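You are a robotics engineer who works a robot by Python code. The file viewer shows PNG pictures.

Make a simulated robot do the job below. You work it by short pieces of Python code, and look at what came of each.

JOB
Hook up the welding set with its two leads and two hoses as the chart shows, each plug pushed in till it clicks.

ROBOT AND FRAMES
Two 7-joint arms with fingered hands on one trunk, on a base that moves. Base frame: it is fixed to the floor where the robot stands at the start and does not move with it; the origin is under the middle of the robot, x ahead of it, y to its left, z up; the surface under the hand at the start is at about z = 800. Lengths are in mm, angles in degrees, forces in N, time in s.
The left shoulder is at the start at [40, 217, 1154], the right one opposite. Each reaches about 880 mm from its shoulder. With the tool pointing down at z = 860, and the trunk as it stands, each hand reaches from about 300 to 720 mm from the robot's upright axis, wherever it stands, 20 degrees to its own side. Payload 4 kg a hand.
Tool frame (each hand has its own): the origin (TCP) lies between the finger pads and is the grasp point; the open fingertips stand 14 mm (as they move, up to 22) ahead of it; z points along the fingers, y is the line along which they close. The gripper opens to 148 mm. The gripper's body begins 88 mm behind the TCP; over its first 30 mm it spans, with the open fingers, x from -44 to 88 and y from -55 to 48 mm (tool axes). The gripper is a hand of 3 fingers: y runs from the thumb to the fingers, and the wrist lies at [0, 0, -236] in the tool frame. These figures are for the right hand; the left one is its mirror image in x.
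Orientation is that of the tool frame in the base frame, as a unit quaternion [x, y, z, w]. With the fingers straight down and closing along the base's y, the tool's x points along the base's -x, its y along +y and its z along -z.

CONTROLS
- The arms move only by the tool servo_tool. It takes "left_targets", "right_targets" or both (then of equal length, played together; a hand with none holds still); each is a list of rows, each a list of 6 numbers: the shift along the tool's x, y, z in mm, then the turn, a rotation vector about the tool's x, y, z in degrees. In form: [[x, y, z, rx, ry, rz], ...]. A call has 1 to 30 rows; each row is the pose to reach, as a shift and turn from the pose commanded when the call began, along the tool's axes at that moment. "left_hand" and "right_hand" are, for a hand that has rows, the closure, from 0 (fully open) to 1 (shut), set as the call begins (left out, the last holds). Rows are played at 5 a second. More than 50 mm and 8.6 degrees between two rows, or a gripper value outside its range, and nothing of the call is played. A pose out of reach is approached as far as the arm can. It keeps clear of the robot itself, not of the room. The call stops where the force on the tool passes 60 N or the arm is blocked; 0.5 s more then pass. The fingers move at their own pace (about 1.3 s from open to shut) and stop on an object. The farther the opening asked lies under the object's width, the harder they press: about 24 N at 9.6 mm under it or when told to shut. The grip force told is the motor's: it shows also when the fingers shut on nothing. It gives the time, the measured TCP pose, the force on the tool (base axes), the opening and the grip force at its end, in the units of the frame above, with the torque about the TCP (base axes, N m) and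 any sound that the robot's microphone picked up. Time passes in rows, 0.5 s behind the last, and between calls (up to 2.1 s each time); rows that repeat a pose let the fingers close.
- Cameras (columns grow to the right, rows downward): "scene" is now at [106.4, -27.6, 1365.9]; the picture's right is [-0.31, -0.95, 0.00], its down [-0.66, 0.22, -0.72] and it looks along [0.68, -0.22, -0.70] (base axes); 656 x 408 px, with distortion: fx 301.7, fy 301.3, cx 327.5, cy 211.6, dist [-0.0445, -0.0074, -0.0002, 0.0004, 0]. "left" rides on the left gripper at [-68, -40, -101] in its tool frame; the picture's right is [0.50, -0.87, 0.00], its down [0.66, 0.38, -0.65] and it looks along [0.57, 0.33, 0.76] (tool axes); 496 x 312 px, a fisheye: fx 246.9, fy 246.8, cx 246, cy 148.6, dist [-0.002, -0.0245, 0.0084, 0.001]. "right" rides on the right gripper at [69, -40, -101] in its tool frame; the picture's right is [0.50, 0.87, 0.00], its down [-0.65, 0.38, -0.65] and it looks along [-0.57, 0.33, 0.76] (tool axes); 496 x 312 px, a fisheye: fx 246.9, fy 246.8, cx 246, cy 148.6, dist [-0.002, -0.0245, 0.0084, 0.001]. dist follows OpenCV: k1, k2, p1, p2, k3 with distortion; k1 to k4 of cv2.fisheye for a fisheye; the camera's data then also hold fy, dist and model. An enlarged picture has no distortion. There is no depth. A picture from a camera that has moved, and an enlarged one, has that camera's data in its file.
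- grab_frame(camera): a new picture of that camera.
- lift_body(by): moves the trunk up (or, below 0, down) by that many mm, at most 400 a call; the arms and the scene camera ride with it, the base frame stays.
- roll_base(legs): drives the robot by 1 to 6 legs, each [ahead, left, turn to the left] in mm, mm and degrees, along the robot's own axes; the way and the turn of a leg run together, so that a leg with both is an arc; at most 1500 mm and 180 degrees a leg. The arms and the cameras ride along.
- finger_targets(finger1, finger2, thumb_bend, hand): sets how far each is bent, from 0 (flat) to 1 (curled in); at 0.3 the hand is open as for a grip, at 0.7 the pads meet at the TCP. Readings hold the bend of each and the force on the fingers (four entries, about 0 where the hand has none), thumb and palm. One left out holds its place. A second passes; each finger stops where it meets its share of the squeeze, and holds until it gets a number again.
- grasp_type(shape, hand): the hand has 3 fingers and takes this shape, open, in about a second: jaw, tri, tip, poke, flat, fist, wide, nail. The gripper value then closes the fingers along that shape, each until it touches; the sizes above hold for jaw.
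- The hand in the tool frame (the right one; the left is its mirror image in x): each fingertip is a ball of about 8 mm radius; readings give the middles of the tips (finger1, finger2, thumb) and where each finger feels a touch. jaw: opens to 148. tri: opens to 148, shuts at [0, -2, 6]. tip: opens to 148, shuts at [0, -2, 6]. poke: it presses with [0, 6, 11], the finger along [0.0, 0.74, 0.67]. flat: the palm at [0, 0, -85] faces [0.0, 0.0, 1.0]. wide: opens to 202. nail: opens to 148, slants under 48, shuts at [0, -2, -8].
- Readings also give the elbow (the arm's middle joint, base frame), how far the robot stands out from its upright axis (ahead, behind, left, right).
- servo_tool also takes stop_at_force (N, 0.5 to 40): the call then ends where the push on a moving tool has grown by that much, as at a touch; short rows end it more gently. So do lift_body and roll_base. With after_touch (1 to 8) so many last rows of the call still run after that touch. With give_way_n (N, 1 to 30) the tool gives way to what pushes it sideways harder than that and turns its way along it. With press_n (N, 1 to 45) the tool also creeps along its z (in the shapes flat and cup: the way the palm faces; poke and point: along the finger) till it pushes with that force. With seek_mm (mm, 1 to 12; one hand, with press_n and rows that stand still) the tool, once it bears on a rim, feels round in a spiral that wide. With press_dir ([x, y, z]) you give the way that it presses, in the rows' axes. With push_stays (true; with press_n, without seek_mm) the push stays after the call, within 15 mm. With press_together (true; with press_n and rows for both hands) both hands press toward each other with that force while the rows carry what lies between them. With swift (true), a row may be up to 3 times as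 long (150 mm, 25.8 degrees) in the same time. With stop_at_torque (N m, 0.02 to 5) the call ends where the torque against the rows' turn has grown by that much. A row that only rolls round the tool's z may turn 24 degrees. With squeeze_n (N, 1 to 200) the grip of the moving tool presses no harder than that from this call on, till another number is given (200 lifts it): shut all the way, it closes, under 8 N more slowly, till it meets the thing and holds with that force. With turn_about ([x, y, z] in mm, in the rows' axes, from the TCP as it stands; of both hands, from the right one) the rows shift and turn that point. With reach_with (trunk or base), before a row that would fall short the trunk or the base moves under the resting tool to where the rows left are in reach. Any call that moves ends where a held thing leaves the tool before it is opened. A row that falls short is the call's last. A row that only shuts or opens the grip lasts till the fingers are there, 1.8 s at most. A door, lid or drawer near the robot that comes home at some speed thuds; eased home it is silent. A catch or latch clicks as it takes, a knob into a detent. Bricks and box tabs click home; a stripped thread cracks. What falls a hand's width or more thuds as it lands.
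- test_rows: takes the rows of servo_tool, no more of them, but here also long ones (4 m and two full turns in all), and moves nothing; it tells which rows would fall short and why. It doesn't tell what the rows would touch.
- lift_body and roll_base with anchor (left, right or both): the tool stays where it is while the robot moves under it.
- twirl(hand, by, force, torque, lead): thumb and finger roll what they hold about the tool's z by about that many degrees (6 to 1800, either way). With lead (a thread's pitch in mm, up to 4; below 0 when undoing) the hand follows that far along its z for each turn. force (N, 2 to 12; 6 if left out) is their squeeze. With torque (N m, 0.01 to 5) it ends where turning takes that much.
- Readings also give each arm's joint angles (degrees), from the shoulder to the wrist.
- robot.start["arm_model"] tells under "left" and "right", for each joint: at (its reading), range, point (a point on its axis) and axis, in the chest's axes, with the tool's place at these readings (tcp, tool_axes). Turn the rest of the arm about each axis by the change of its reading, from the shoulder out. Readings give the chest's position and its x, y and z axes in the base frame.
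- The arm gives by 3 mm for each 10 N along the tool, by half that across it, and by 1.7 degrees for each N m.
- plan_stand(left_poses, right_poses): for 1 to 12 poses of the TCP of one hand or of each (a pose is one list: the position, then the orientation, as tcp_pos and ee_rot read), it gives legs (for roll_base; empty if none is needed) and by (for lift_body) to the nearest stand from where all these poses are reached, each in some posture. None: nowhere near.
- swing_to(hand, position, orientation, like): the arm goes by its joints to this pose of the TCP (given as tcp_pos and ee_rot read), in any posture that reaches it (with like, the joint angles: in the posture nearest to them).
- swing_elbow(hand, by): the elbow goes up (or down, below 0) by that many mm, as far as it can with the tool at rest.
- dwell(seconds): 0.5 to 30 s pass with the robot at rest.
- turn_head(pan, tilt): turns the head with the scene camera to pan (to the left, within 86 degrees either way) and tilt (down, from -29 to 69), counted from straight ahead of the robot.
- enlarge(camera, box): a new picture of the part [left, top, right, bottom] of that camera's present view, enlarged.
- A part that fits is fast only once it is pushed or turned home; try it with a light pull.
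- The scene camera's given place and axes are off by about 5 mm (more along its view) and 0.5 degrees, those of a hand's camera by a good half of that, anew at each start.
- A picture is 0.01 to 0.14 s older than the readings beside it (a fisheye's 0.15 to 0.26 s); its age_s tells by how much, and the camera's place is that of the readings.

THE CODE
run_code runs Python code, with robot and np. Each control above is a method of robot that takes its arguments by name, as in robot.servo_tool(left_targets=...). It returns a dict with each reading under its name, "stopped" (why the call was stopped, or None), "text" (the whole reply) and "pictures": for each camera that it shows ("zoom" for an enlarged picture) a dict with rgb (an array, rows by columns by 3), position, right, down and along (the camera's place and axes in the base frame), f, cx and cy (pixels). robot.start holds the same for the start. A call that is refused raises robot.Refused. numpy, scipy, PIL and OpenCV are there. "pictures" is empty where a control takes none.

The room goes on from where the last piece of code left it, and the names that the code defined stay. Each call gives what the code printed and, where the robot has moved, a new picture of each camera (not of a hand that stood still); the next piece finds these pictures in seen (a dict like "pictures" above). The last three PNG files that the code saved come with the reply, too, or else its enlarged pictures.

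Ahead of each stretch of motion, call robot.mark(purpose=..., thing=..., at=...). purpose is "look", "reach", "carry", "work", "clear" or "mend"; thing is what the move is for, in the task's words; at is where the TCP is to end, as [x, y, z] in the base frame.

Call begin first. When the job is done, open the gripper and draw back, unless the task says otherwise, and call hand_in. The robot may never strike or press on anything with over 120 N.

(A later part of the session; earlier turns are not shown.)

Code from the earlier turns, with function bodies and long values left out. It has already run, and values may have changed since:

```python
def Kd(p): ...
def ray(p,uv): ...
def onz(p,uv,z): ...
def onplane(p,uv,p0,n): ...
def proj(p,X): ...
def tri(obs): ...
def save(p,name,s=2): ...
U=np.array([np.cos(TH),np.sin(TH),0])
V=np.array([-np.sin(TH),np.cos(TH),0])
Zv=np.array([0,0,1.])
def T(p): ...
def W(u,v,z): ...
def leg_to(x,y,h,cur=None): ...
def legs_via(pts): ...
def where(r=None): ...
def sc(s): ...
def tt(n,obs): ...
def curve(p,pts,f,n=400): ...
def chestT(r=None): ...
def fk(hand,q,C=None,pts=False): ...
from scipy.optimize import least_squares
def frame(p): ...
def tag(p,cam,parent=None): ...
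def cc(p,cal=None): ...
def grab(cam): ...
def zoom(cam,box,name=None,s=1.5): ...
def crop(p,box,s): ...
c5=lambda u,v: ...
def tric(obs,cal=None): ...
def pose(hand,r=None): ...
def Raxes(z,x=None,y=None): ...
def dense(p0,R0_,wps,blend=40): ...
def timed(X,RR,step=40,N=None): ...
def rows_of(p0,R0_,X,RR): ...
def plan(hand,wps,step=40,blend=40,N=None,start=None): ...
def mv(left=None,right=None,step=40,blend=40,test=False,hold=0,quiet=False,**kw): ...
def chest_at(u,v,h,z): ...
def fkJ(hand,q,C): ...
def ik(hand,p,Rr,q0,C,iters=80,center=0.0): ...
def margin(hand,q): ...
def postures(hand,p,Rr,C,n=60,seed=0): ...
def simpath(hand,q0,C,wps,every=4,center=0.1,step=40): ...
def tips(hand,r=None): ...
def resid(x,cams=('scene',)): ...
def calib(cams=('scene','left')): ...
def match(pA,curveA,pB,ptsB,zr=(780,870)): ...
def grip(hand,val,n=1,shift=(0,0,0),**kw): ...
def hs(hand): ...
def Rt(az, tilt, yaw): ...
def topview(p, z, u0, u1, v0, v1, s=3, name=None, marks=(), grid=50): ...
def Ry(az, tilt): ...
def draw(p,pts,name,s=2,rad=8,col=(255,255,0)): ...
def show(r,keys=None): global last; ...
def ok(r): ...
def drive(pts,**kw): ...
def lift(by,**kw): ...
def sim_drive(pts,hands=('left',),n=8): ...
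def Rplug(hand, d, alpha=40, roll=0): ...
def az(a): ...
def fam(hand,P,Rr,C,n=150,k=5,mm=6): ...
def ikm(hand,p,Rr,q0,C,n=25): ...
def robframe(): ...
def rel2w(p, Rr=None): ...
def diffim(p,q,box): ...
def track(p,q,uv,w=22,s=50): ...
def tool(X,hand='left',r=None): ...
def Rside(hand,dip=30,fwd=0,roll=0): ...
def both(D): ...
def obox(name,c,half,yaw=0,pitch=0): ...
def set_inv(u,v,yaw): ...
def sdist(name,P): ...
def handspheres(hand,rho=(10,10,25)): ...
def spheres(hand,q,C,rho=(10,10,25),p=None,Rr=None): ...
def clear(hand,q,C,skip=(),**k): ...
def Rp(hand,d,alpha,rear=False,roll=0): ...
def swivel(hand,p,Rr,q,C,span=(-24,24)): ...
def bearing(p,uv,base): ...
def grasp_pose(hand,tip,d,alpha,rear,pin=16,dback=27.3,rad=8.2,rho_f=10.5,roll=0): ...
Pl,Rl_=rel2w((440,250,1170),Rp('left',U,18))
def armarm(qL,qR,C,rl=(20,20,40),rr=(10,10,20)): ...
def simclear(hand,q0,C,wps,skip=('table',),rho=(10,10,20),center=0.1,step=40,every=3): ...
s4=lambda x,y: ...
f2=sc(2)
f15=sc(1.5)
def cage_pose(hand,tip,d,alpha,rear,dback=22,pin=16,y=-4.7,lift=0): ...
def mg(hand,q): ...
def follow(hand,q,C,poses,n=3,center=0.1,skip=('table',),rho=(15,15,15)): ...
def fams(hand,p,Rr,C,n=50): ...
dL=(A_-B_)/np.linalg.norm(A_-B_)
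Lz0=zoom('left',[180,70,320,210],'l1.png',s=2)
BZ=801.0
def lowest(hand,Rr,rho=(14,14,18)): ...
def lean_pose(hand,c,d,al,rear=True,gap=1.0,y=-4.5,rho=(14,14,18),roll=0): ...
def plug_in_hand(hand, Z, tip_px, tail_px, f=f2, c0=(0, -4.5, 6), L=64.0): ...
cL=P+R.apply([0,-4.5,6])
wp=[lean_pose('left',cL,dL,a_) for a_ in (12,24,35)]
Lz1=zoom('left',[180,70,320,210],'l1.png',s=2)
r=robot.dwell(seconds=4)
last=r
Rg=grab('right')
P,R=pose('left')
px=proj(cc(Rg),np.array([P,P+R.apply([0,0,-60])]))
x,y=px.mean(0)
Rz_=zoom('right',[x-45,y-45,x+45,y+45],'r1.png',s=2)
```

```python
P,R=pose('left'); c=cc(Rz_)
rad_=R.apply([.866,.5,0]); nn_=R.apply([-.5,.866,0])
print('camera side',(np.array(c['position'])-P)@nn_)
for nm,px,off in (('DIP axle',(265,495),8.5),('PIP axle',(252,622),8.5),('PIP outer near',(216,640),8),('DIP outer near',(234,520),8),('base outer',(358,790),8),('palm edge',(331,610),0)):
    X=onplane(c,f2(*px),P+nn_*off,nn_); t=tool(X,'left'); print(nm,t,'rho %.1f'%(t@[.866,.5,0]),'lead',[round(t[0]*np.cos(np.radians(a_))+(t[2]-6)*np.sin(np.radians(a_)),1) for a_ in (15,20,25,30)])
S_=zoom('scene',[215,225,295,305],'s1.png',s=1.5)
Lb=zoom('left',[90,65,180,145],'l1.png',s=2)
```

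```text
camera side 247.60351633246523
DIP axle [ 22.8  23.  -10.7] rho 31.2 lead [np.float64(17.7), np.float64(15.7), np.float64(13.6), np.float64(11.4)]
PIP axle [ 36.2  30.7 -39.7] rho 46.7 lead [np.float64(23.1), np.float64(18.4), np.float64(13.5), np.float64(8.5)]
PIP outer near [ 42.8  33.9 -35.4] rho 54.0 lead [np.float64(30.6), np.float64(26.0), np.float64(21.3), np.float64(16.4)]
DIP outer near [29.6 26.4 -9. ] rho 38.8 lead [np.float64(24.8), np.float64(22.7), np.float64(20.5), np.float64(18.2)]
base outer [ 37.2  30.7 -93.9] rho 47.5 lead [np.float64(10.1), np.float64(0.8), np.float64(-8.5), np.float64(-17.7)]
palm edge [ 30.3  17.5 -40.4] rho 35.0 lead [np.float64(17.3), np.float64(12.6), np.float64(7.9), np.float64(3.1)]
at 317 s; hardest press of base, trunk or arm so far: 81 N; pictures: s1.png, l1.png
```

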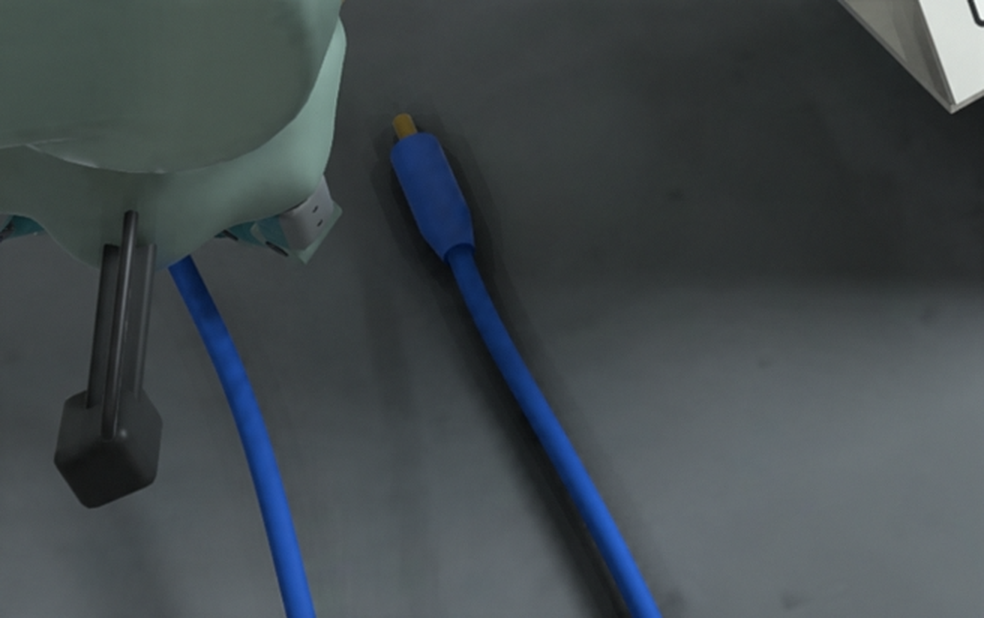

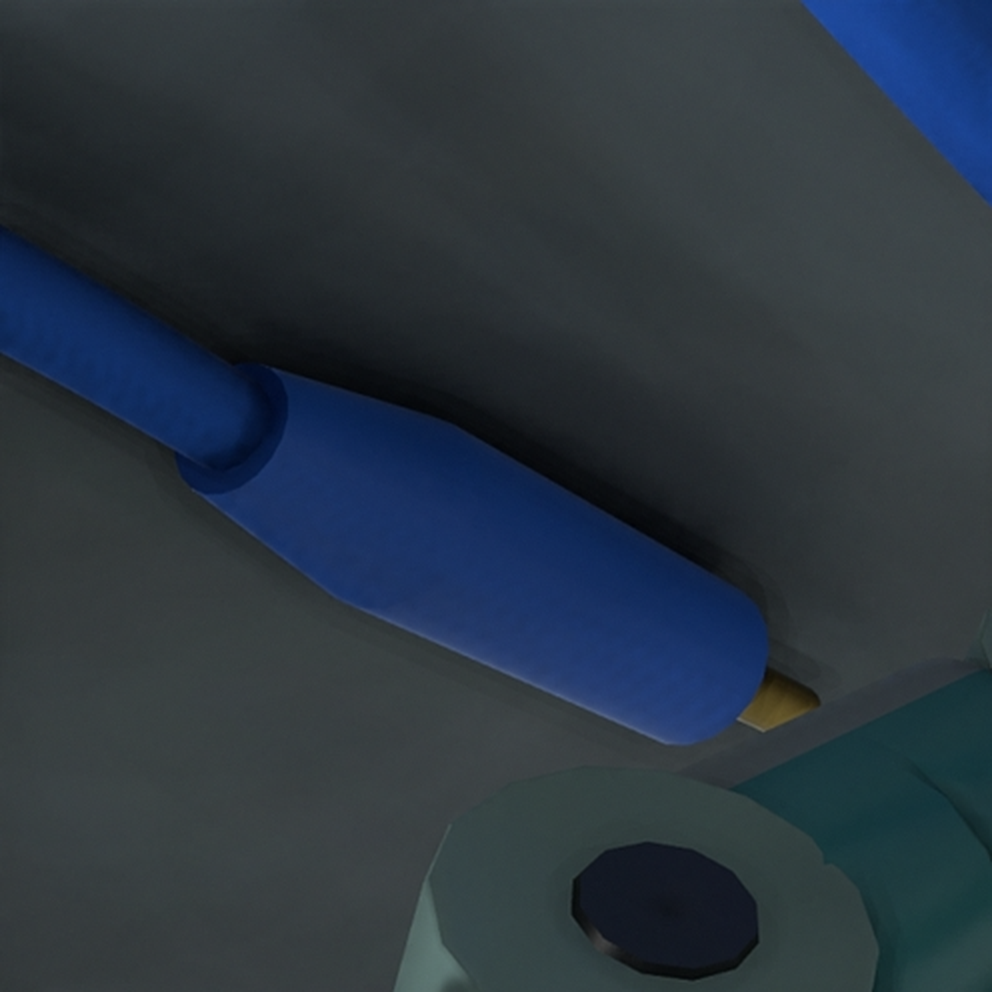

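```python
robot.mark(purpose='carry',thing='blue hose',at=list(W(528,505,865)))
P,R=pose('left')
r=mv(left=[(P+V*15,R)],quiet=True,squeeze_n=14); hs('left'); print(last.get('left_touch'))
drive([(-82,445,0)]); print(where()); hs('left'); print(last.get('left_touch'))
Lz4=zoom('left',[180,70,320,210],'l1.png',s=2)
Sg=grab('scene'); px=proj(cc(Sg),W(540,345,809)[None])[0]; S_=zoom('scene',[px[0]-40,px[1]-35,px[0]+40,px[1]+35],'s1.png',s=1.5)
Rg=grab('right'); px=proj(cc(Rg),W(540,345,809)[None])[0]; R_z=zoom('right',[px[0]-35,px[1]-35,px[0]+35,px[1]+35],'r1.png',s=2)
```

```text
left at [527.7 415.2 866.2] err [-0.3 -0.5  1. ] deg 0.0 elbow [ 318.5  633.5 1149.1] q [90.6, 14.7, -108.7, 94.7, 80.4, -93.0, 42.9]
   left w 19.4 F 14.4 bend [0.69, 0.69, 0.64] ff [9.5, 6.8, 0.0, 0.0, 15.9, 0.1] tips [[-9.2, 7.0, 2.9], [10.5, 7.6, 4.0], [0.5, -16.7, 5.3]] force [ 0.3 -1.   0.5] tq [0.03, -0.01, 0.02]
[[-9.9, 1.8, 4.0], [10.9, 1.9, 12.2], [-0.1, -13.7, 6.0]]
t 319.6 stopped: None | base [-83. 445.] 0.0 | L [528.3 505.  865.6] F [-0.4 -0.8 -0.5] | R [ 331.9  241.7 1037.5] F [-1.   0.5  0.4]
(array([-83.2, 445.1]), 0.0)
   left w 19.4 F 14.1 bend [0.69, 0.69, 0.64] ff [9.5, 7.2, 0.0, 0.1, 16.2, 0.0] tips [[-9.2, 7.0, 2.9], [9.9, 6.5, 4.1], [0.5, -16.7, 5.3]] force [-0.4 -0.8 -0.5] tq [-0.01, -0.05, 0.07]
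[[-10.0, 2.1, 4.2], [10.3, 0.8, 11.8], [0.3, -14.4, 5.7]]
at 320 s; hardest press of base, trunk or arm so far: 81 N; pictures: scene, right, left, l1.png, s1.png, r1.png
```

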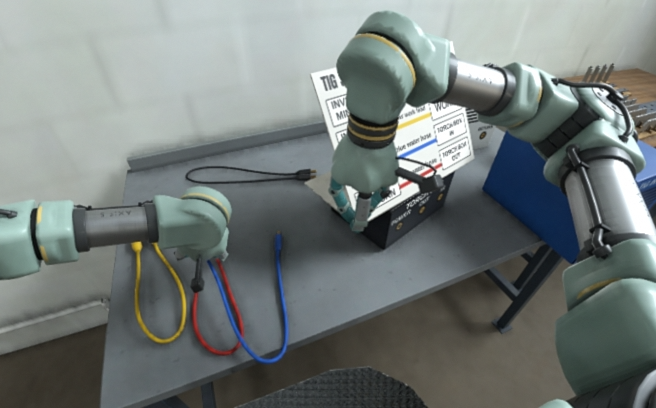

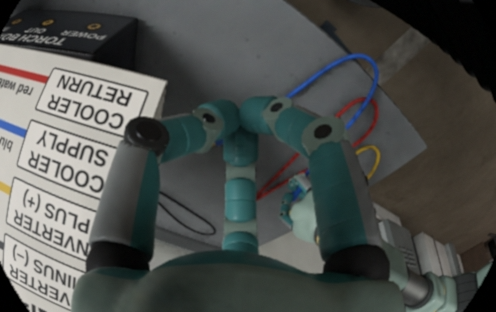

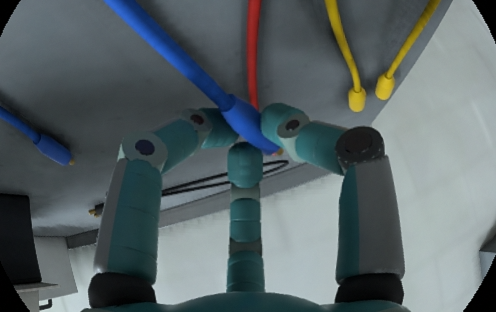

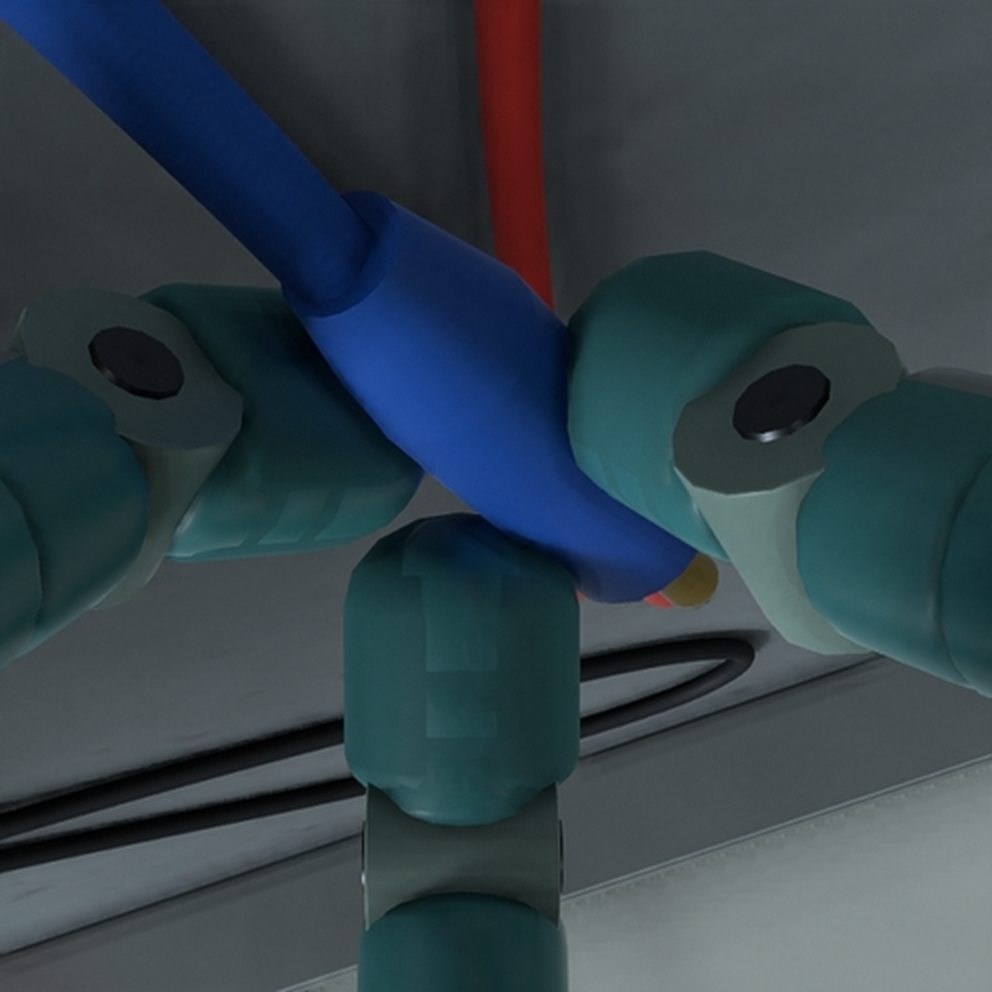

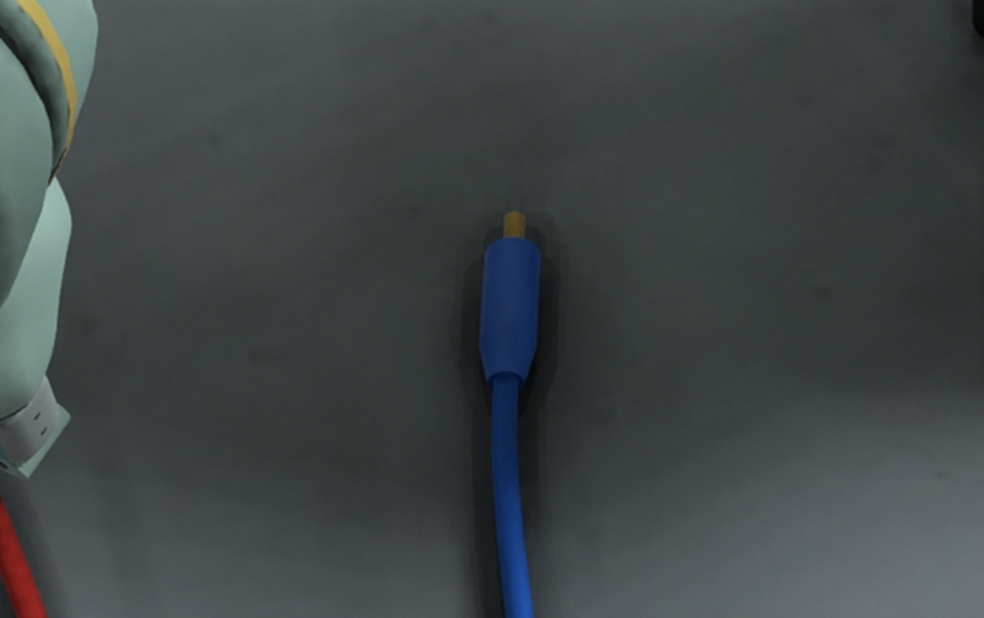

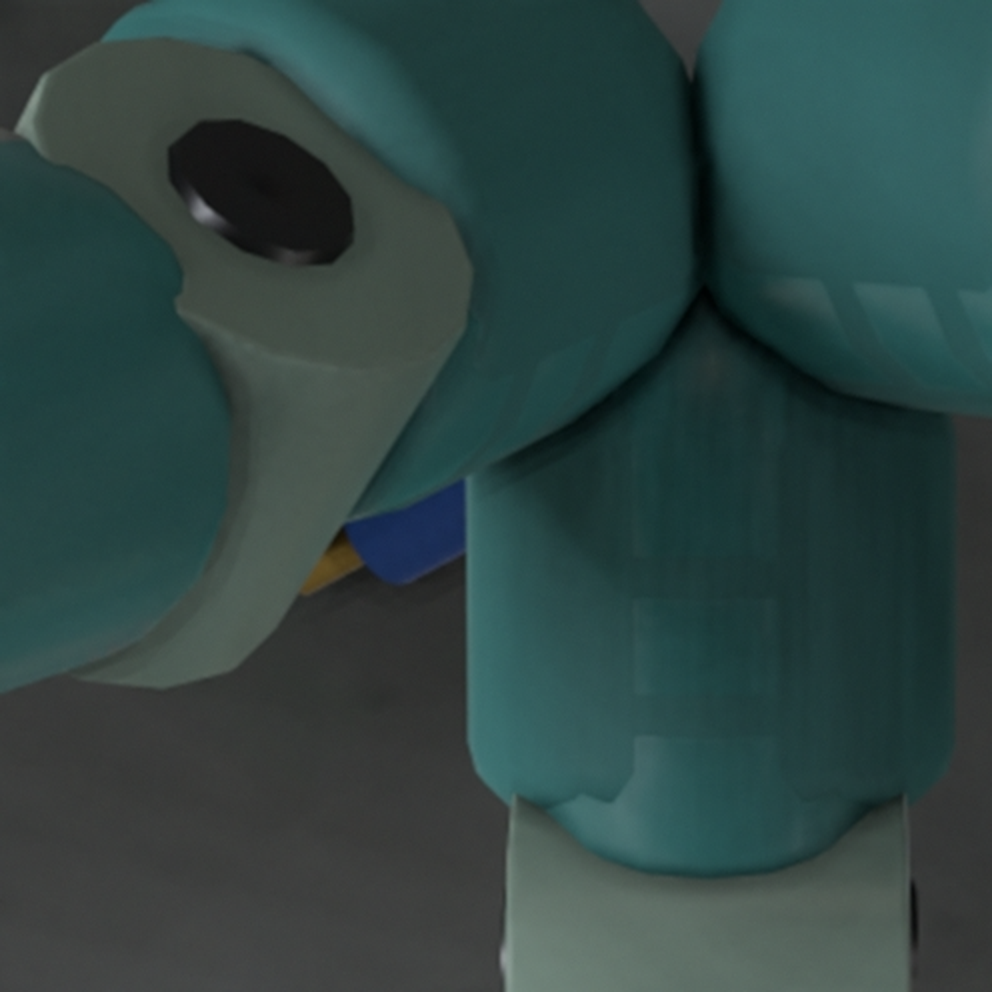

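```python
c=cc(S_); A_=onz(c,f15(514,215),809.2); B_=onz(c,f15(506,380),809.2); dRr=(A_-B_)/np.linalg.norm(A_-B_); tipRr=A_
print(T(A_),T(B_),np.linalg.norm(A_-B_),np.degrees(np.arctan2(dRr@V,dRr@U)))
C=chestT(); qL=np.array(last['left_joint angles'])
gp,gR=cage_pose('right',tipRr,dRr,0,True,y=-5.5,dback=27)
wpR=[(W(450,340,980),gR),(gp+Zv*32,gR)]
q=simclear('right',last['right_joint angles'],C,wpR+[(gp,gR)],rho=(30,30,30),every=2); print(armarm(qL,q,C,rr=(30,30,30)))
cR=gp+gR.apply([0,-4.5,6])
q=simclear('right',q,C,[lean_pose('right',cR,dRr,a_) for a_ in (12,24,36)],every=2); print(armarm(qL,q,C))
```

```text
[573.5 330.6 809.2] [512.3 348.4 809.2] 63.78674034445368 -16.230722041274376
0 tcp [ 341.  253. 1034.] err 0 q [  97.   44.  -75.  120. -127.  129.  116.] mg 24 elb [ 238.   -5. 1194.] [(86, 'chart', 'finger'), (103, 'chartbase', 'finger')]
2 tcp [ 394.  295. 1008.] err 0 q [  93.   34.  -78.  106. -131.  127.  122.] mg 33 elb [ 274.   46. 1179.] [(61, 'chart', 'finger'), (89, 'chartbase', 'finger')]
4 tcp [446. 334. 977.] err 0 q [  90.   25.  -80.   90. -134.  125.  125.] mg 30 elb [ 301.  100. 1161.] [(67, 'chart', 'finger'), (91, 'chartbase', 'finger')]
6 tcp [488. 344. 919.] err 0 q [  85.   20.  -81.   77. -136.  118.  123.] mg 28 elb [ 310.  130. 1129.] [(49, 'chart', 'fore'), (66, 'chartbase', 'finger')]
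8 tcp [525. 347. 857.] err 0 q [  80.   15.  -82.   62. -136.  110.  118.] mg 28 elb [ 313.  164. 1097.] [(18, 'chart', 'fore'), (62, 'chartbase', 'finger')]
10 tcp [534. 348. 815.] err 0 q [  77.   12.  -83.   56. -136.  105.  116.] mg 28 elb [ 312.  180. 1075.] [(9, 'chart', 'fore'), (64, 'chartbase', 'finger')]
worst (9, 'chart', 'fore', 10)
(68, 'finger', 'finger')
0 tcp [533. 348. 816.] err 0 q [  77.   14.  -83.   62. -138.  103.  122.] mg 26 elb [ 310.  168. 1074.] [(12, 'chart', 'fore'), (67, 'chartbase', 'finger')]
2 tcp [532. 348. 820.] err 0 q [  77.   19.  -90.   81. -150.   97.  142.] mg 14 elb [ 304.  139. 1076.] [(32, 'chart', 'fore'), (82, 'chartbase', 'finger')]
4 tcp [531. 349. 822.] err 0 q [  79.   20.  -99.   91. -163.   96.  158.] mg 1 elb [ 304.  133. 1084.] [(50, 'chart', 'fore'), (87, 'chartbase', 'fore')]
5 tcp [530. 349. 822.] err 0 q [  83.   19. -106.   93. -163.   93.  165.] mg 1 elb [ 308.  137. 1100.] [(56, 'chart', 'fore'), (96, 'chartbase', 'fore')]
worst (12, 'chart', 'fore', 0)
(12, 'fore', 'fore')
at 320 s; hardest press of base, trunk or arm so far: 81 N; pictures: none, as the robot has not moved
```

```python
def cage_pose(hand,tip,d,alpha,rear,dback=22,pin=16,y=-4.7,lift=0,roll=0):
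    Rr=Rp(hand,d,alpha,rear,roll); c=tip-d*(pin+dback)+Zv*lift
    return c-Rr.apply([0,y,6]),Rr
for roll in (5,-5):
    gp,gR=cage_pose('right',tipRr,dRr,0,True,y=-5.5,dback=27,roll=roll); print(roll,T(gp+gR.apply([0,0,-236])),[T(gp+gR.apply(t))[2].round(1) for t in ([26,15,6],[0,-30,6])])
gp,gR=cage_pose('right',tipRr,dRr,0,True,y=-5.5,dback=27,roll=-5)
wpR=[(W(450,340,980),gR),(gp+Zv*32,gR)]
q=simclear('right',last['right_joint angles'],C,wpR+[(gp,gR)],rho=(30,30,30),every=0); print(q.round(),armarm(qL,q,C,rr=(30,30,30)))
cR=gp+gR.apply([0,-4.5,6])
for azs in ((-16,-16,-16),(-12,-5,0),(-10,0,8)):
    q2=simclear('right',q,C,[lean_pose('right',cR,az(z_),a_,roll=r_) for a_,z_,r_ in zip((11,22,33),azs,(-3,-1,0))],every=0); print(azs,q2.round(),armarm(qL,q2,C))
```

```text
5 [ 527.9  327.6 1050.8] [np.float64(811.0), np.float64(807.1)]
-5 [ 539.7  368.1 1049.8] [np.float64(807.4), np.float64(811.3)]
worst (24, 'chart', 'fore', 10)
[  79.    8.  -87.   50. -136.  107.  115.] (65, 'finger', 'finger')
worst (23, 'chart', 'fore', 0)
(-16, -16, -16) [  80.   20. -100.   92. -162.   95.  159.] (13, 'fore', 'fore')
worst (22, 'chart', 'fore', 0)
(-12, -5, 0) [  79.   25.  -99.   96. -159.   84.  148.] (46, 'fore', 'fore')
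worst (22, 'chart', 'fore', 0)
(-10, 0, 8) [  78.   28.  -97.   97. -157.   78.  141.] (64, 'fore', 'fore')
at 320 s; hardest press of base, trunk or arm so far: 81 N; pictures: none, as the robot has not moved
```

```python
robot.mark(purpose='reach',thing='blue hose, right plug',at=list(gp))
mv(right=wpR,right_hand=0.70,quiet=True); hs('right'); print(last['right_shape'])
Rz=zoom('right',[170,30,330,160],None)
draw(Rz,np.array([tipRr,tipRr-dRr*16,tipRr-dRr*50,tipRr-dRr*64]),'r1.png',s=2,rad=6)
Rg=grab('right'); Pl,Rl=pose('left'); px=proj(cc(Rg),Pl[None])[0]; print(px); Rz2=zoom('right',[px[0]-45,px[1]-45,px[0]+45,px[1]+45],'r2.png',s=2)
```

```text
right at [535.1 349.  848.3] err [1.2 0.6 1.6] deg 0.1 elbow [ 314.9  193.  1103.4] q [81.6, 10.1, -86.0, 55.1, -137.3, 111.9, 114.8]
   right w 43.5 F 0.0 bend [0.58, 0.58, 0.58] ff [0.1, 0.0, 0.0, 0.0, 0.0, 0.0] tips [[25.6, 15.0, 6.5], [-25.8, 15.1, 6.6], [0.3, -30.0, 6.1]] force [-0.4 -0.7 -0.2] tq [0.02, -0.02, -0.03]
jaw
[454.5 190.9]
Traceback (most recent call last):
  File "code123", line 5, in <module>
    Rg=grab('right'); Pl,Rl=pose('left'); px=proj(cc(Rg),Pl[None])[0]; print(px); Rz2=zoom('right',[px[0]-45,px[1]-45,px[0]+45,px[1]+45],'r2.png',s=2)
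                                                                                      ~~~~^^^^^^^^^^^^^^^^^^^^^^^^^^^^^^^^^^^^^^^^^^^^^^^^^^^^^^^^^^^^
  File "code13", line 22, in zoom
    p=tag(robot.enlarge(camera=cam,box=[float(b) for b in box])['pictures']['zoom'],cam,par)
          ~~~~~~~~~~~~~^^^^^^^^^^^^^^^^^^^^^^^^^^^^^^^^^^^^^^^^
Refused: 499.4626099758019 is not a number from 0 to 496
at 322 s; hardest press of base, trunk or arm so far: 81 N; pictures: scene, right, r1.png
```

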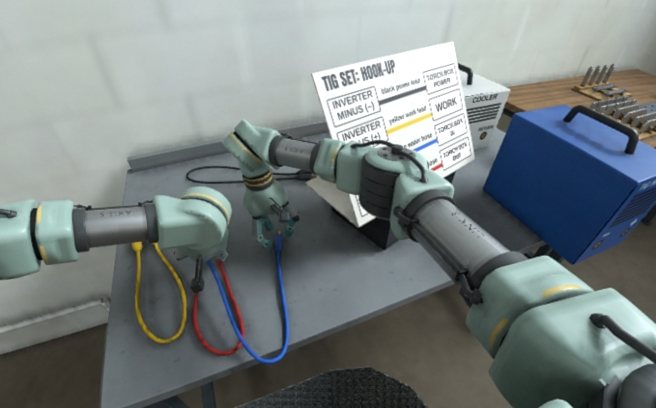

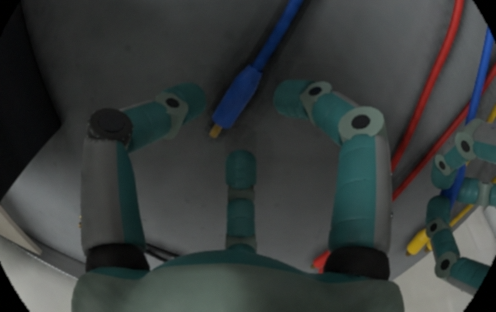

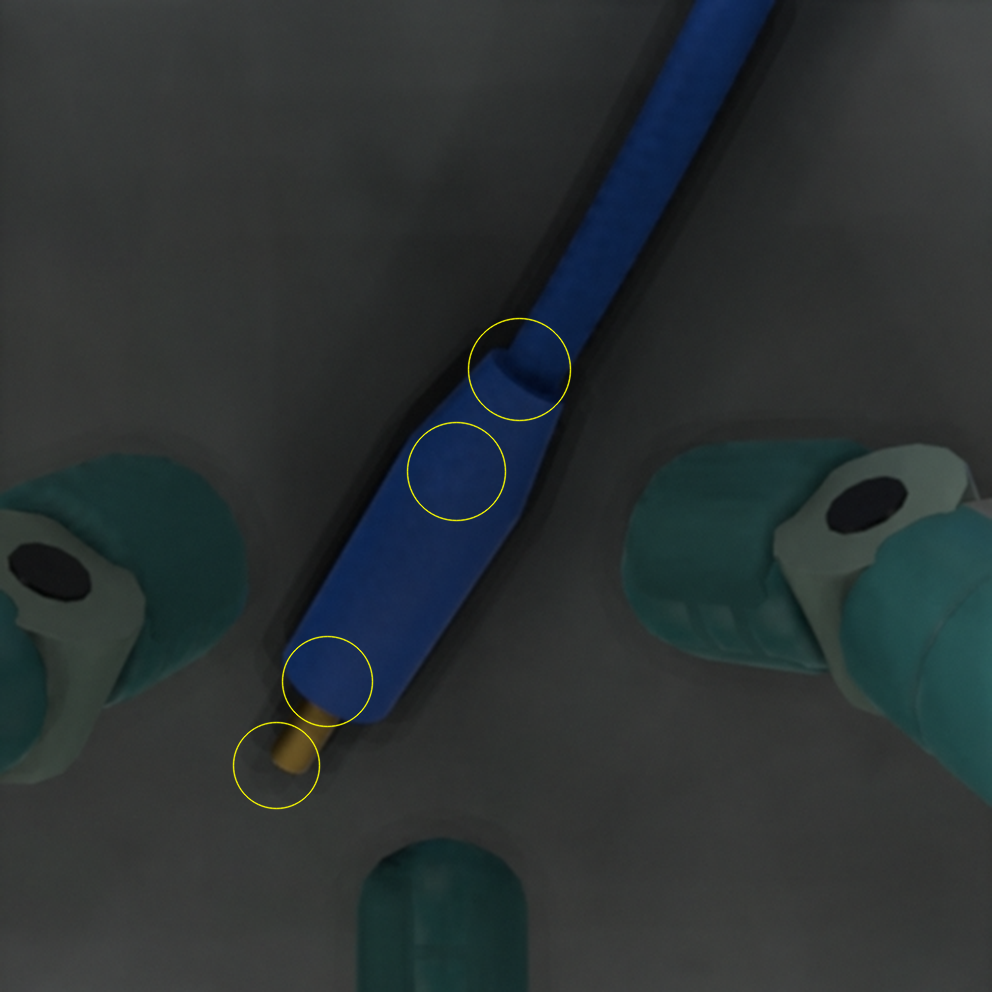

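```python
def zat(cam,X,half,name=None,s=2):
    g=grab(cam); px=proj(cc(g),np.array(X)[None])[0]; H,Wd=g['rgb'].shape[:2]
    x=min(max(px[0],half),Wd-half); y=min(max(px[1],half),H-half)
    return zoom(cam,[x-half,y-half,x+half,y+half],name,s)
Rz2=zat('right',pose('left')[0],45,'r2.png')
c=cc(Rz); A_=onz(c,f2(292,760),809.2); B_=onz(c,f2(529,375),809.2); dRr=(A_-B_)/np.linalg.norm(A_-B_); tipRr=A_
print(T(A_),T(B_),np.linalg.norm(A_-B_),np.degrees(np.arctan2(dRr@V,dRr@U)))
gp,gR=cage_pose('right',tipRr,dRr,0,True,y=-5.0,dback=26,roll=-4)
r=mv(right=[(gp+Zv*9,gR)],quiet=True,step=25)
r=mv(right=[(gp-Zv*3,gR)],quiet=True,step=3,stop_at_force=2.0); hs('right'); print(r['stopped'],[T(x) for x in tips('right')],last.get('right_touch'))
r=grip('right',1.0,n=1,shift=(0,0,0.2),squeeze_n=8); print(last.get('right_touch'))
Rz0=zoom('right',[170,70,310,210],'r1.png',s=2)
```

```text
[572.  332.6 809.2] [512.5 349.8 809.2] 61.9480592168468 -16.09193028746984
right at [531.8 347.6 822.1] err [-1.4 -1.8 -1.7] deg 0.4 elbow [ 316.3  190.8 1086.6] q [78.9, 10.4, -85.3, 55.2, -137.9, 108.9, 116.2]
right at [533.9 349.7 816.8] err [0.8 0.3 5. ] deg 0.2 elbow [ 313.   194.  1084.2] q [78.2, 10.0, -84.9, 54.3, -137.8, 107.8, 116.1]
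   right w 44.2 F 0.0 bend [0.58, 0.58, 0.58] ff [0.0, 0.0, 0.0, 0.0, 0.0, 0.0] tips [[25.6, 15.0, 6.5], [-25.8, 15.1, 6.6], [0.3, -30.0, 6.1]] force [ 1.5  0.4 -0.7] tq [0.0, 0.04, 0.02]
stopped in row 5 (right hand): the force on the tool changed by as much as was asked; the commanded pose now lies on the row's line, as far along as the tool got [array([513.4, 370.8, 809.3]), array([562.8, 356.6, 809.2]), array([525.2, 320.7, 812.8])] None
t 326.3 stopped: None | base [-83. 445.] 0.0 | L [527.2 507.2 865.5] F [ 0.9 -0.1 -0.7] | R [533.8 349.2 816.8] F [-0.1  0.1 -0.1]
   right w 18.9 F 8.0 bend [0.68, 0.69, 0.64] ff [4.5, 3.7, 0.0, 0.0, 8.1, 0.0] tips [[10.7, 8.8, 4.0], [-10.0, 7.4, 4.0], [-0.3, -18.3, 5.8]] force [-0.1  0.1 -0.1] tq [0.03, -0.02, 0.03]
[[10.2, 1.8, 6.6], [-8.5, 1.9, 6.5], [-0.4, -12.8, 6.8]]
at 326 s; hardest press of base, trunk or arm so far: 81 N; pictures: scene, right, r2.png, r1.png
```

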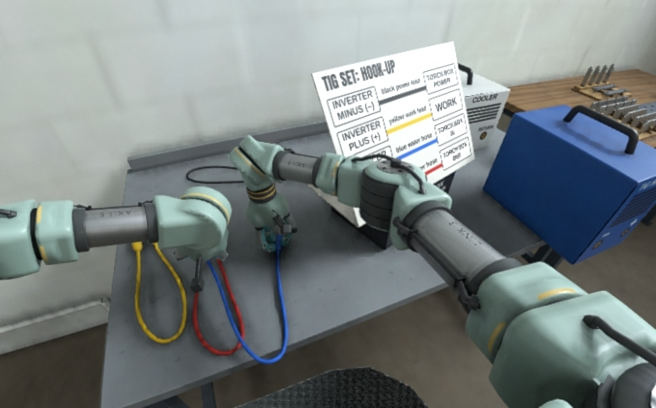

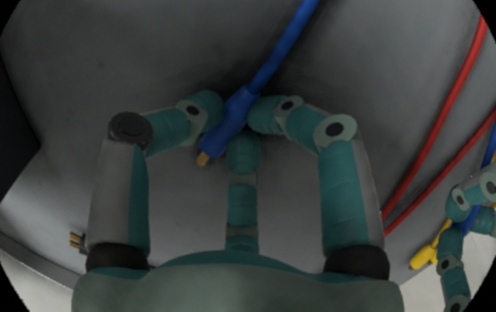

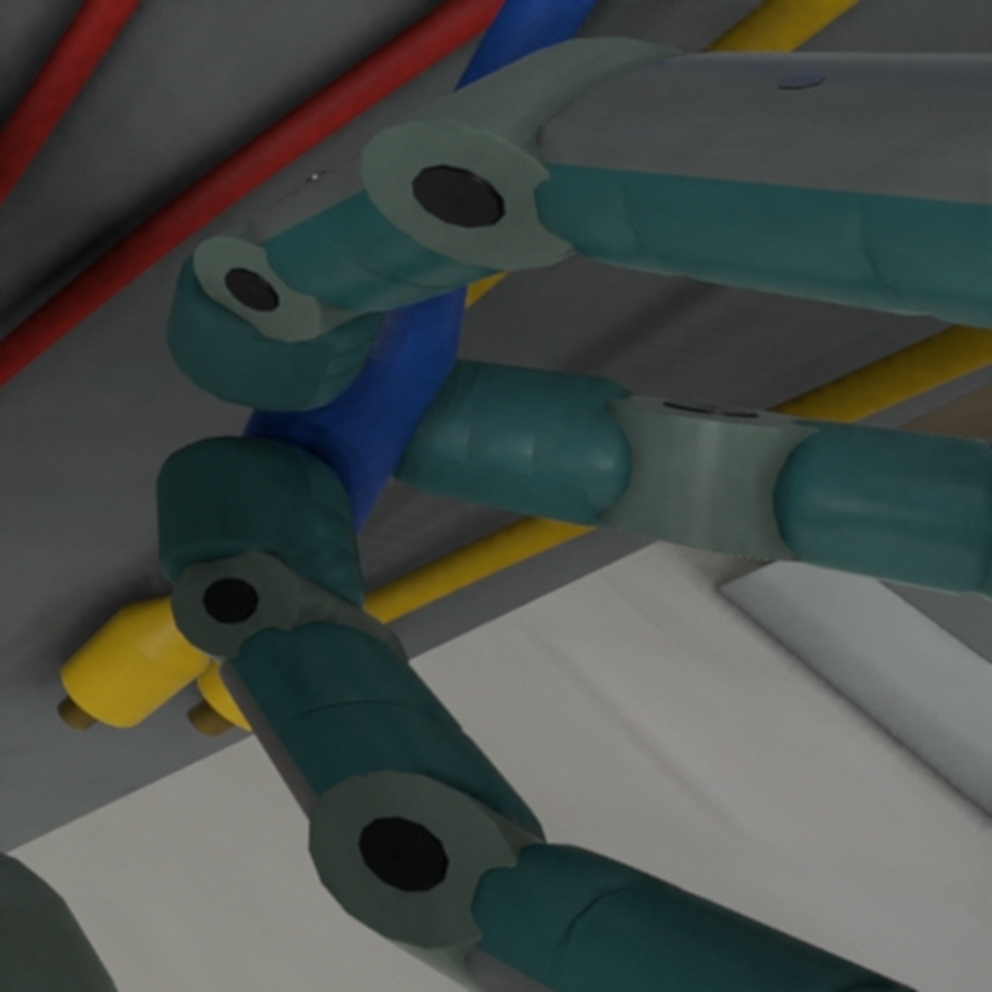

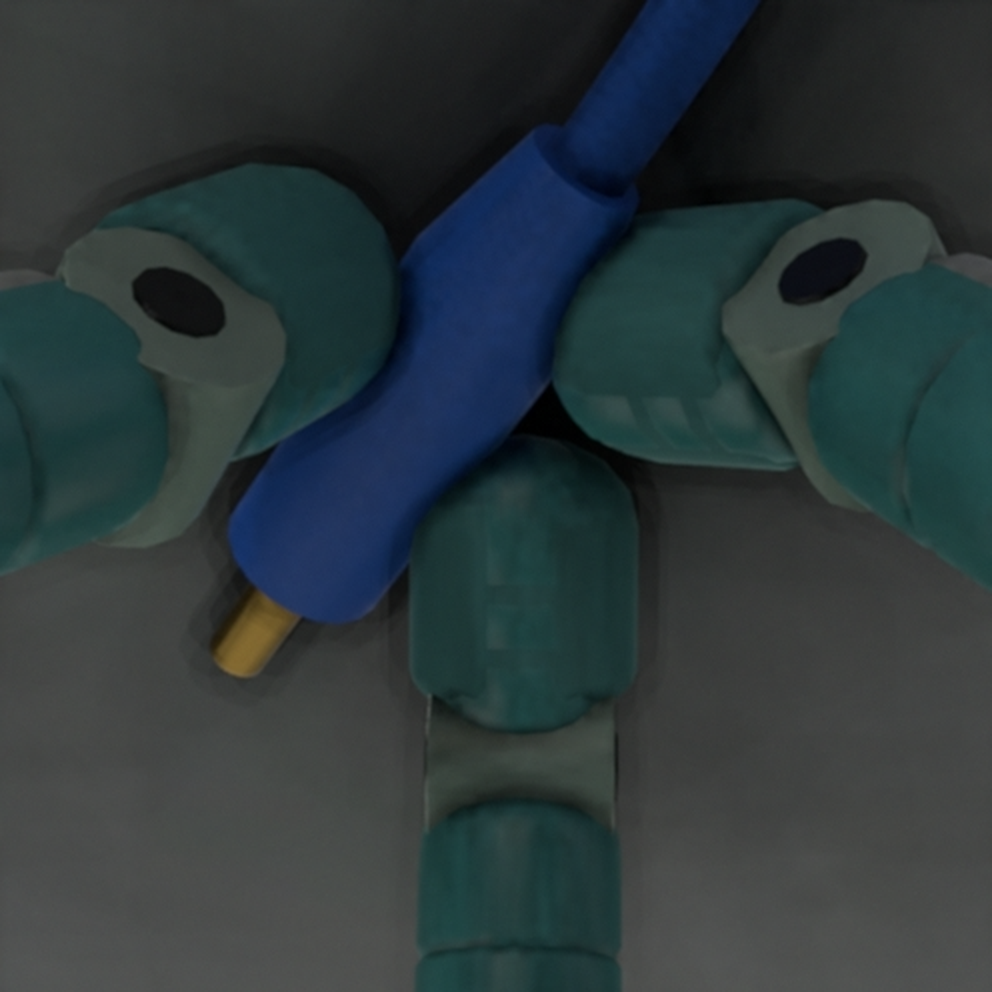

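```python
r=robot.servo_tool(right_targets=[[0,0,0,0,0,0]]*5,squeeze_n=3,press_n=7); last=r; hs('right'); print(T(pose('right')[0]),[T(x)[2] for x in tips('right')],last.get('right_touch'))
Rz1=zoom('right',[170,70,310,210],'r1.png',s=2)
```

```text
right w 19.2 F 2.7 bend [0.67, 0.68, 0.64] ff [3.5, 2.6, 0.1, 0.0, 6.4, 0.1] tips [[12.0, 7.2, 5.0], [-10.6, 8.2, 4.3], [-0.4, -19.4, 5.6]] force [-0.1 -0.1  7.3] tq [-0.04, 0.03, -0.01]
[533.6 351.  814.5] [np.float64(808.9779948496756), np.float64(809.6950726299618), np.float64(810.228339769574)] [[11.4, 2.1, 6.0], [-11.6, 0.6, 5.8], [0.0, -14.4, 7.2]]
at 328 s; hardest press of base, trunk or arm so far: 81 N; pictures: scene, r1.png
```

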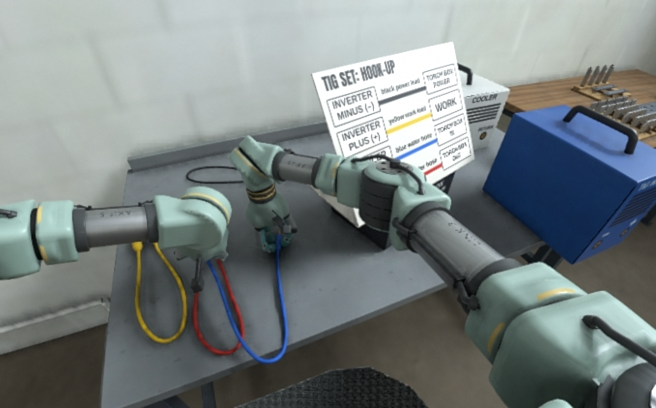

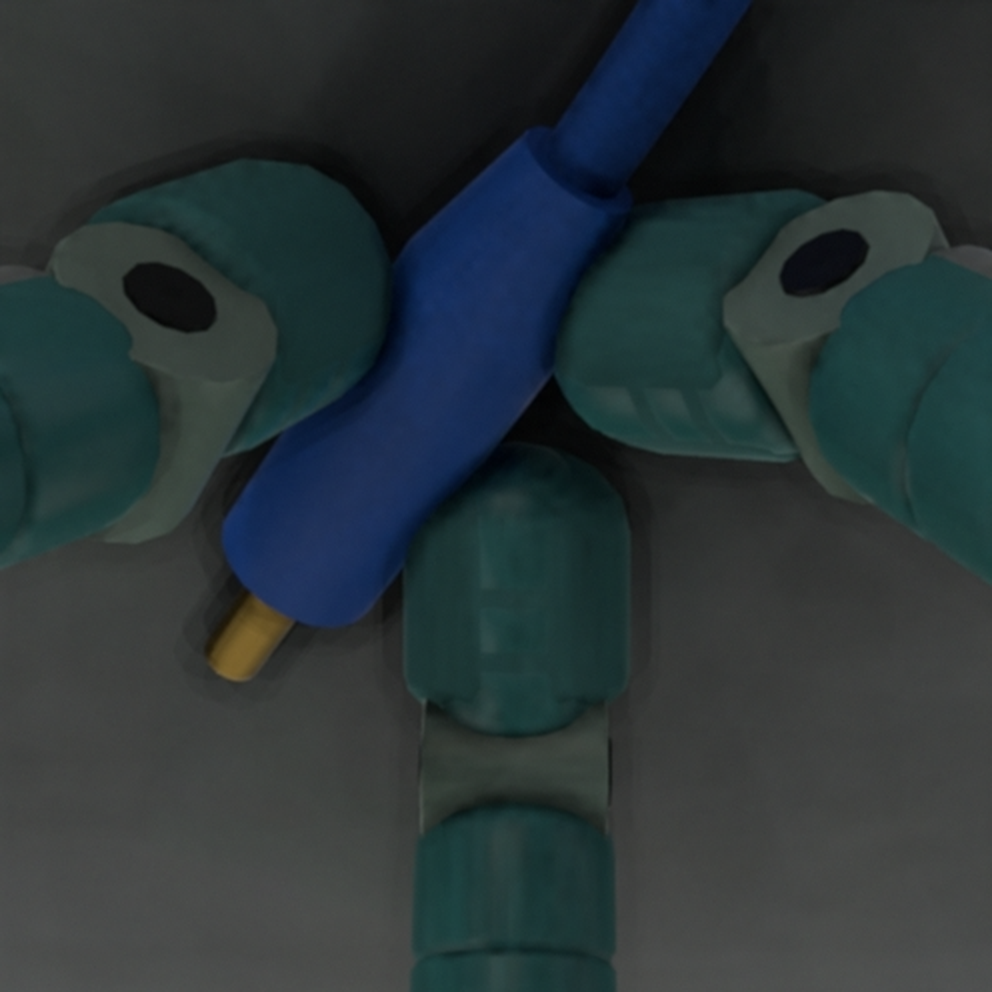

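```python
P,R=pose('right'); cR=P+R.apply([0,-5.5,6]); 
wp=[lean_pose('right',cR,az(z_),a_,roll=r_,gap=0,y=-5.5) for a_,z_,r_ in zip((11,22,34),(-11,-3,6),(-3,-1,0))]
print([T(w[0]+w[1].apply([0,-5.5,6])) for w in wp])
robot.mark(purpose='carry',thing='blue hose',at=list(wp[-1][0]))
r=mv(right=wp,quiet=True,blend=2,squeeze_n=5); hs('right'); print(last.get('right_touch'),[T(x)[2].round(1) for x in tips('right')])
Rz2=zoom('right',[170,70,310,210],'r1.png',s=2)
Lz5=zat('left',pose('right')[0],35,'l1.png')
```

```text
[array([532. , 345.4, 812.5]), array([532. , 345.4, 814.3]), array([532. , 345.4, 816.3])]
right at [527.4 348.5 819.1] err [-0.7 -1.9 -2.2] deg 0.5 elbow [ 275.1   84.5 1053.2] q [72.6, 28.2, -89.7, 98.8, -163.4, 85.0, 137.7]
   right w 17.7 F 4.7 bend [0.68, 0.68, 0.65] ff [7.0, 0.1, 0.1, 0.0, 4.2, 0.0] tips [[11.0, 7.8, 5.6], [-11.8, 5.3, 5.1], [0.1, -17.5, 5.9]] force [-0.4  0.1  1.9] tq [0.0, 0.02, -0.05]
[[12.7, 5.0, 7.2], None, [0.3, -11.6, 6.8]] [np.float64(808.4), np.float64(821.5), np.float64(814.0)]
at 330 s; hardest press of base, trunk or arm so far: 81 N; pictures: scene, right, r1.png, l1.png
```

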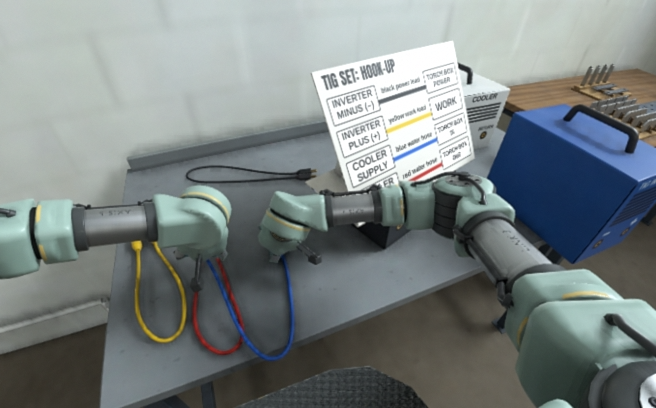

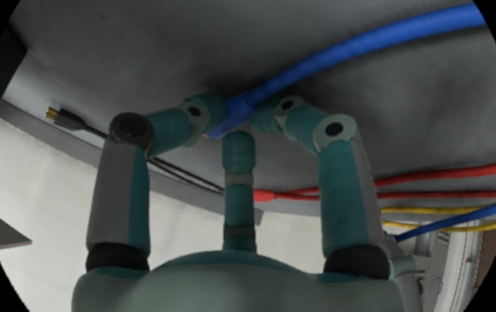

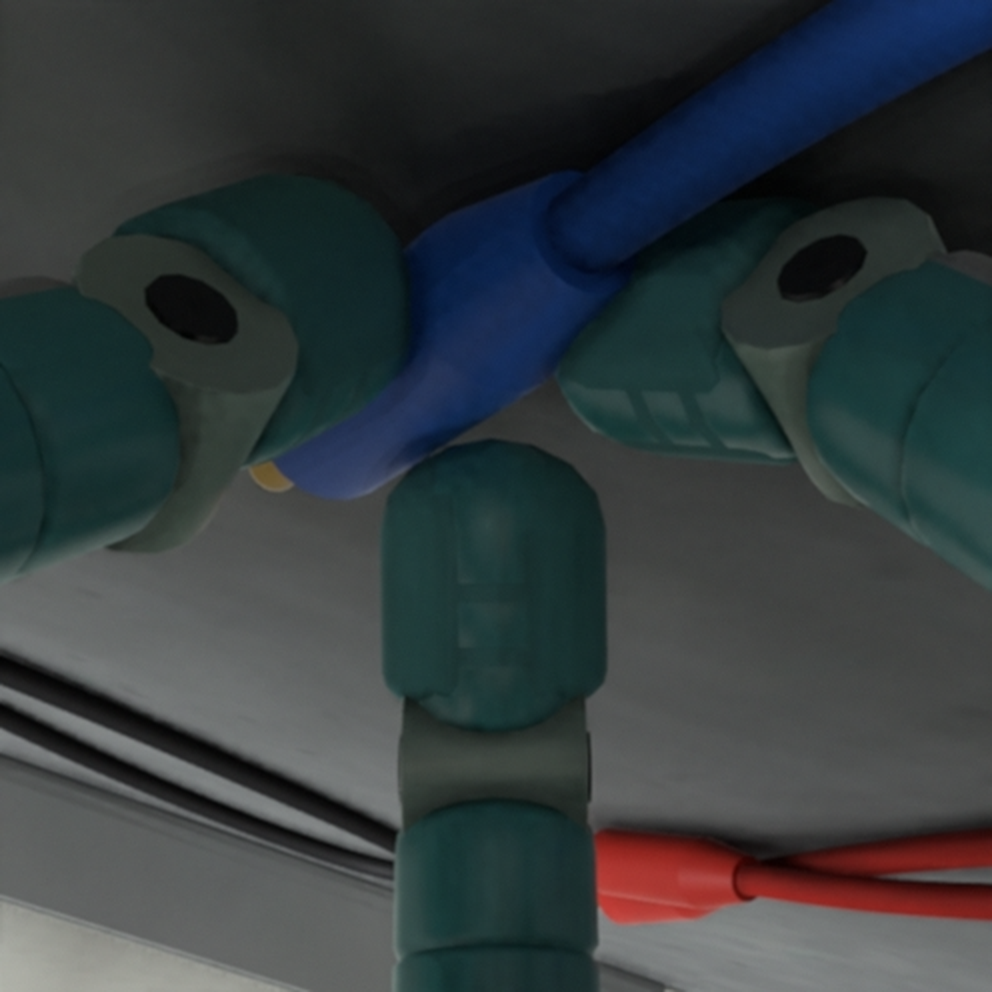

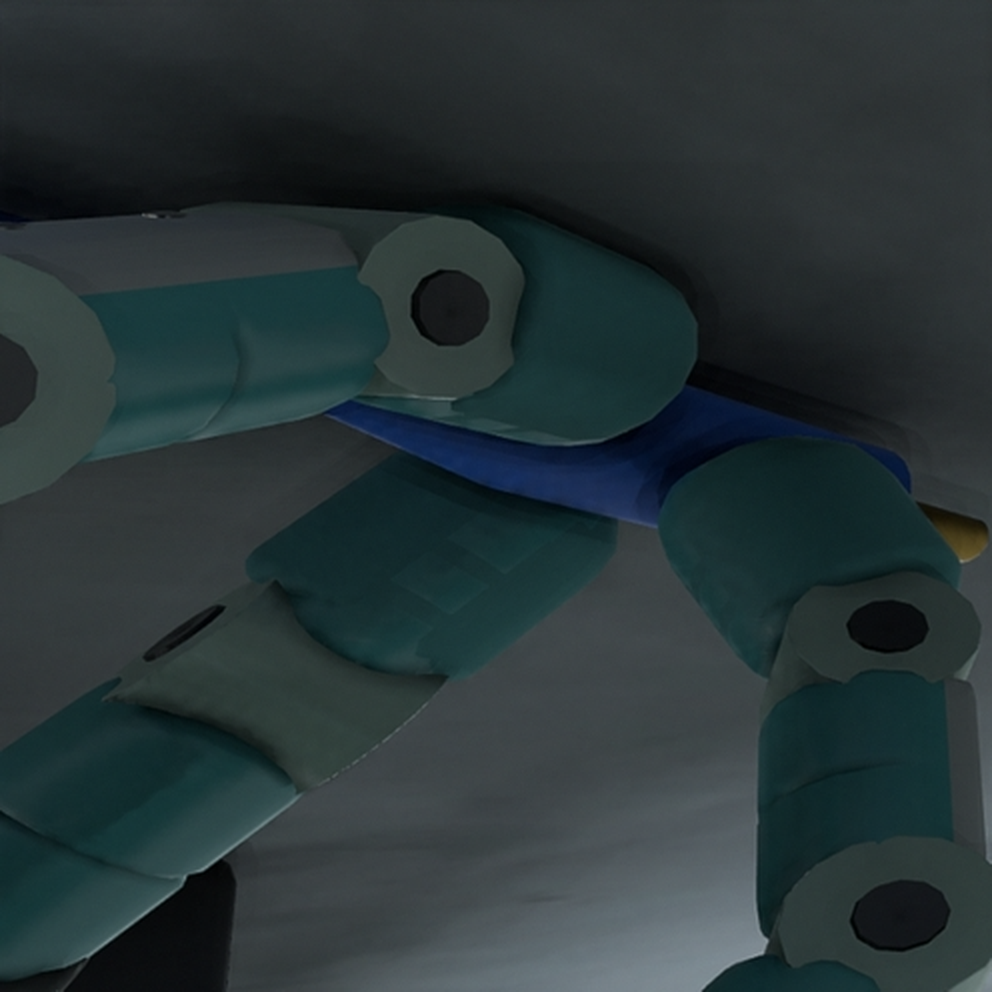

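```python
X,err=tric([(Rz2,f2(268,468)),(Lz5,f2(982,537))]); print(T(X),err,tool(X,'right'))
plug_in_hand('right',Rz2,(268,468),(592,230),c0=(0,-4.5,7),L=63)
P,R=pose('right'); c=cc(Rz2); o=np.array(c['position'])
rt=onplane(c,f2(592,230),o+np.array(c['along'])*100,np.array(c['along']))-o; rt/=np.linalg.norm(rt)
for t in range(100,125,4):
    B_=o+rt*t; d=(X-B_); print(t,np.linalg.norm(d).round(1),T(B_),tool(B_,'right'))
```

```text
[573.8 346.1 814.6] [0.5, 0.5] [-35.6  -7.4  29.2]
(np.float64(0.3), [-34.6, -7.9, 27.1], 'a_rel 30', 'yaw -5', 'pitch 4', 'back 40.1')
(np.float64(0.3), [-34.6, -7.9, 27.1], 'a_rel 30', 'yaw -5', 'pitch 4', 'back 40.1')
(np.float64(0.3), [-34.6, -7.9, 27.1], 'a_rel 30', 'yaw -5', 'pitch 4', 'back 40.1')
100 79.7 [494.9 336.3 820. ] [ 27.4  -8.6 -19.5]
104 76.3 [498.  337.8 818. ] [ 25.8  -7.5 -16.1]
108 72.9 [501.2 339.3 816.1] [ 24.1  -6.4 -12.6]
112 69.7 [504.3 340.8 814.1] [22.5 -5.2 -9.1]
116 66.5 [507.5 342.3 812.1] [20.9 -4.1 -5.7]
120 63.4 [510.6 343.8 810.2] [19.2 -2.9 -2.2]
124 60.4 [513.8 345.3 808.2] [17.6 -1.8  1.3]
at 330 s; hardest press of base, trunk or arm so far: 81 N; pictures: none, as the robot has not moved
```

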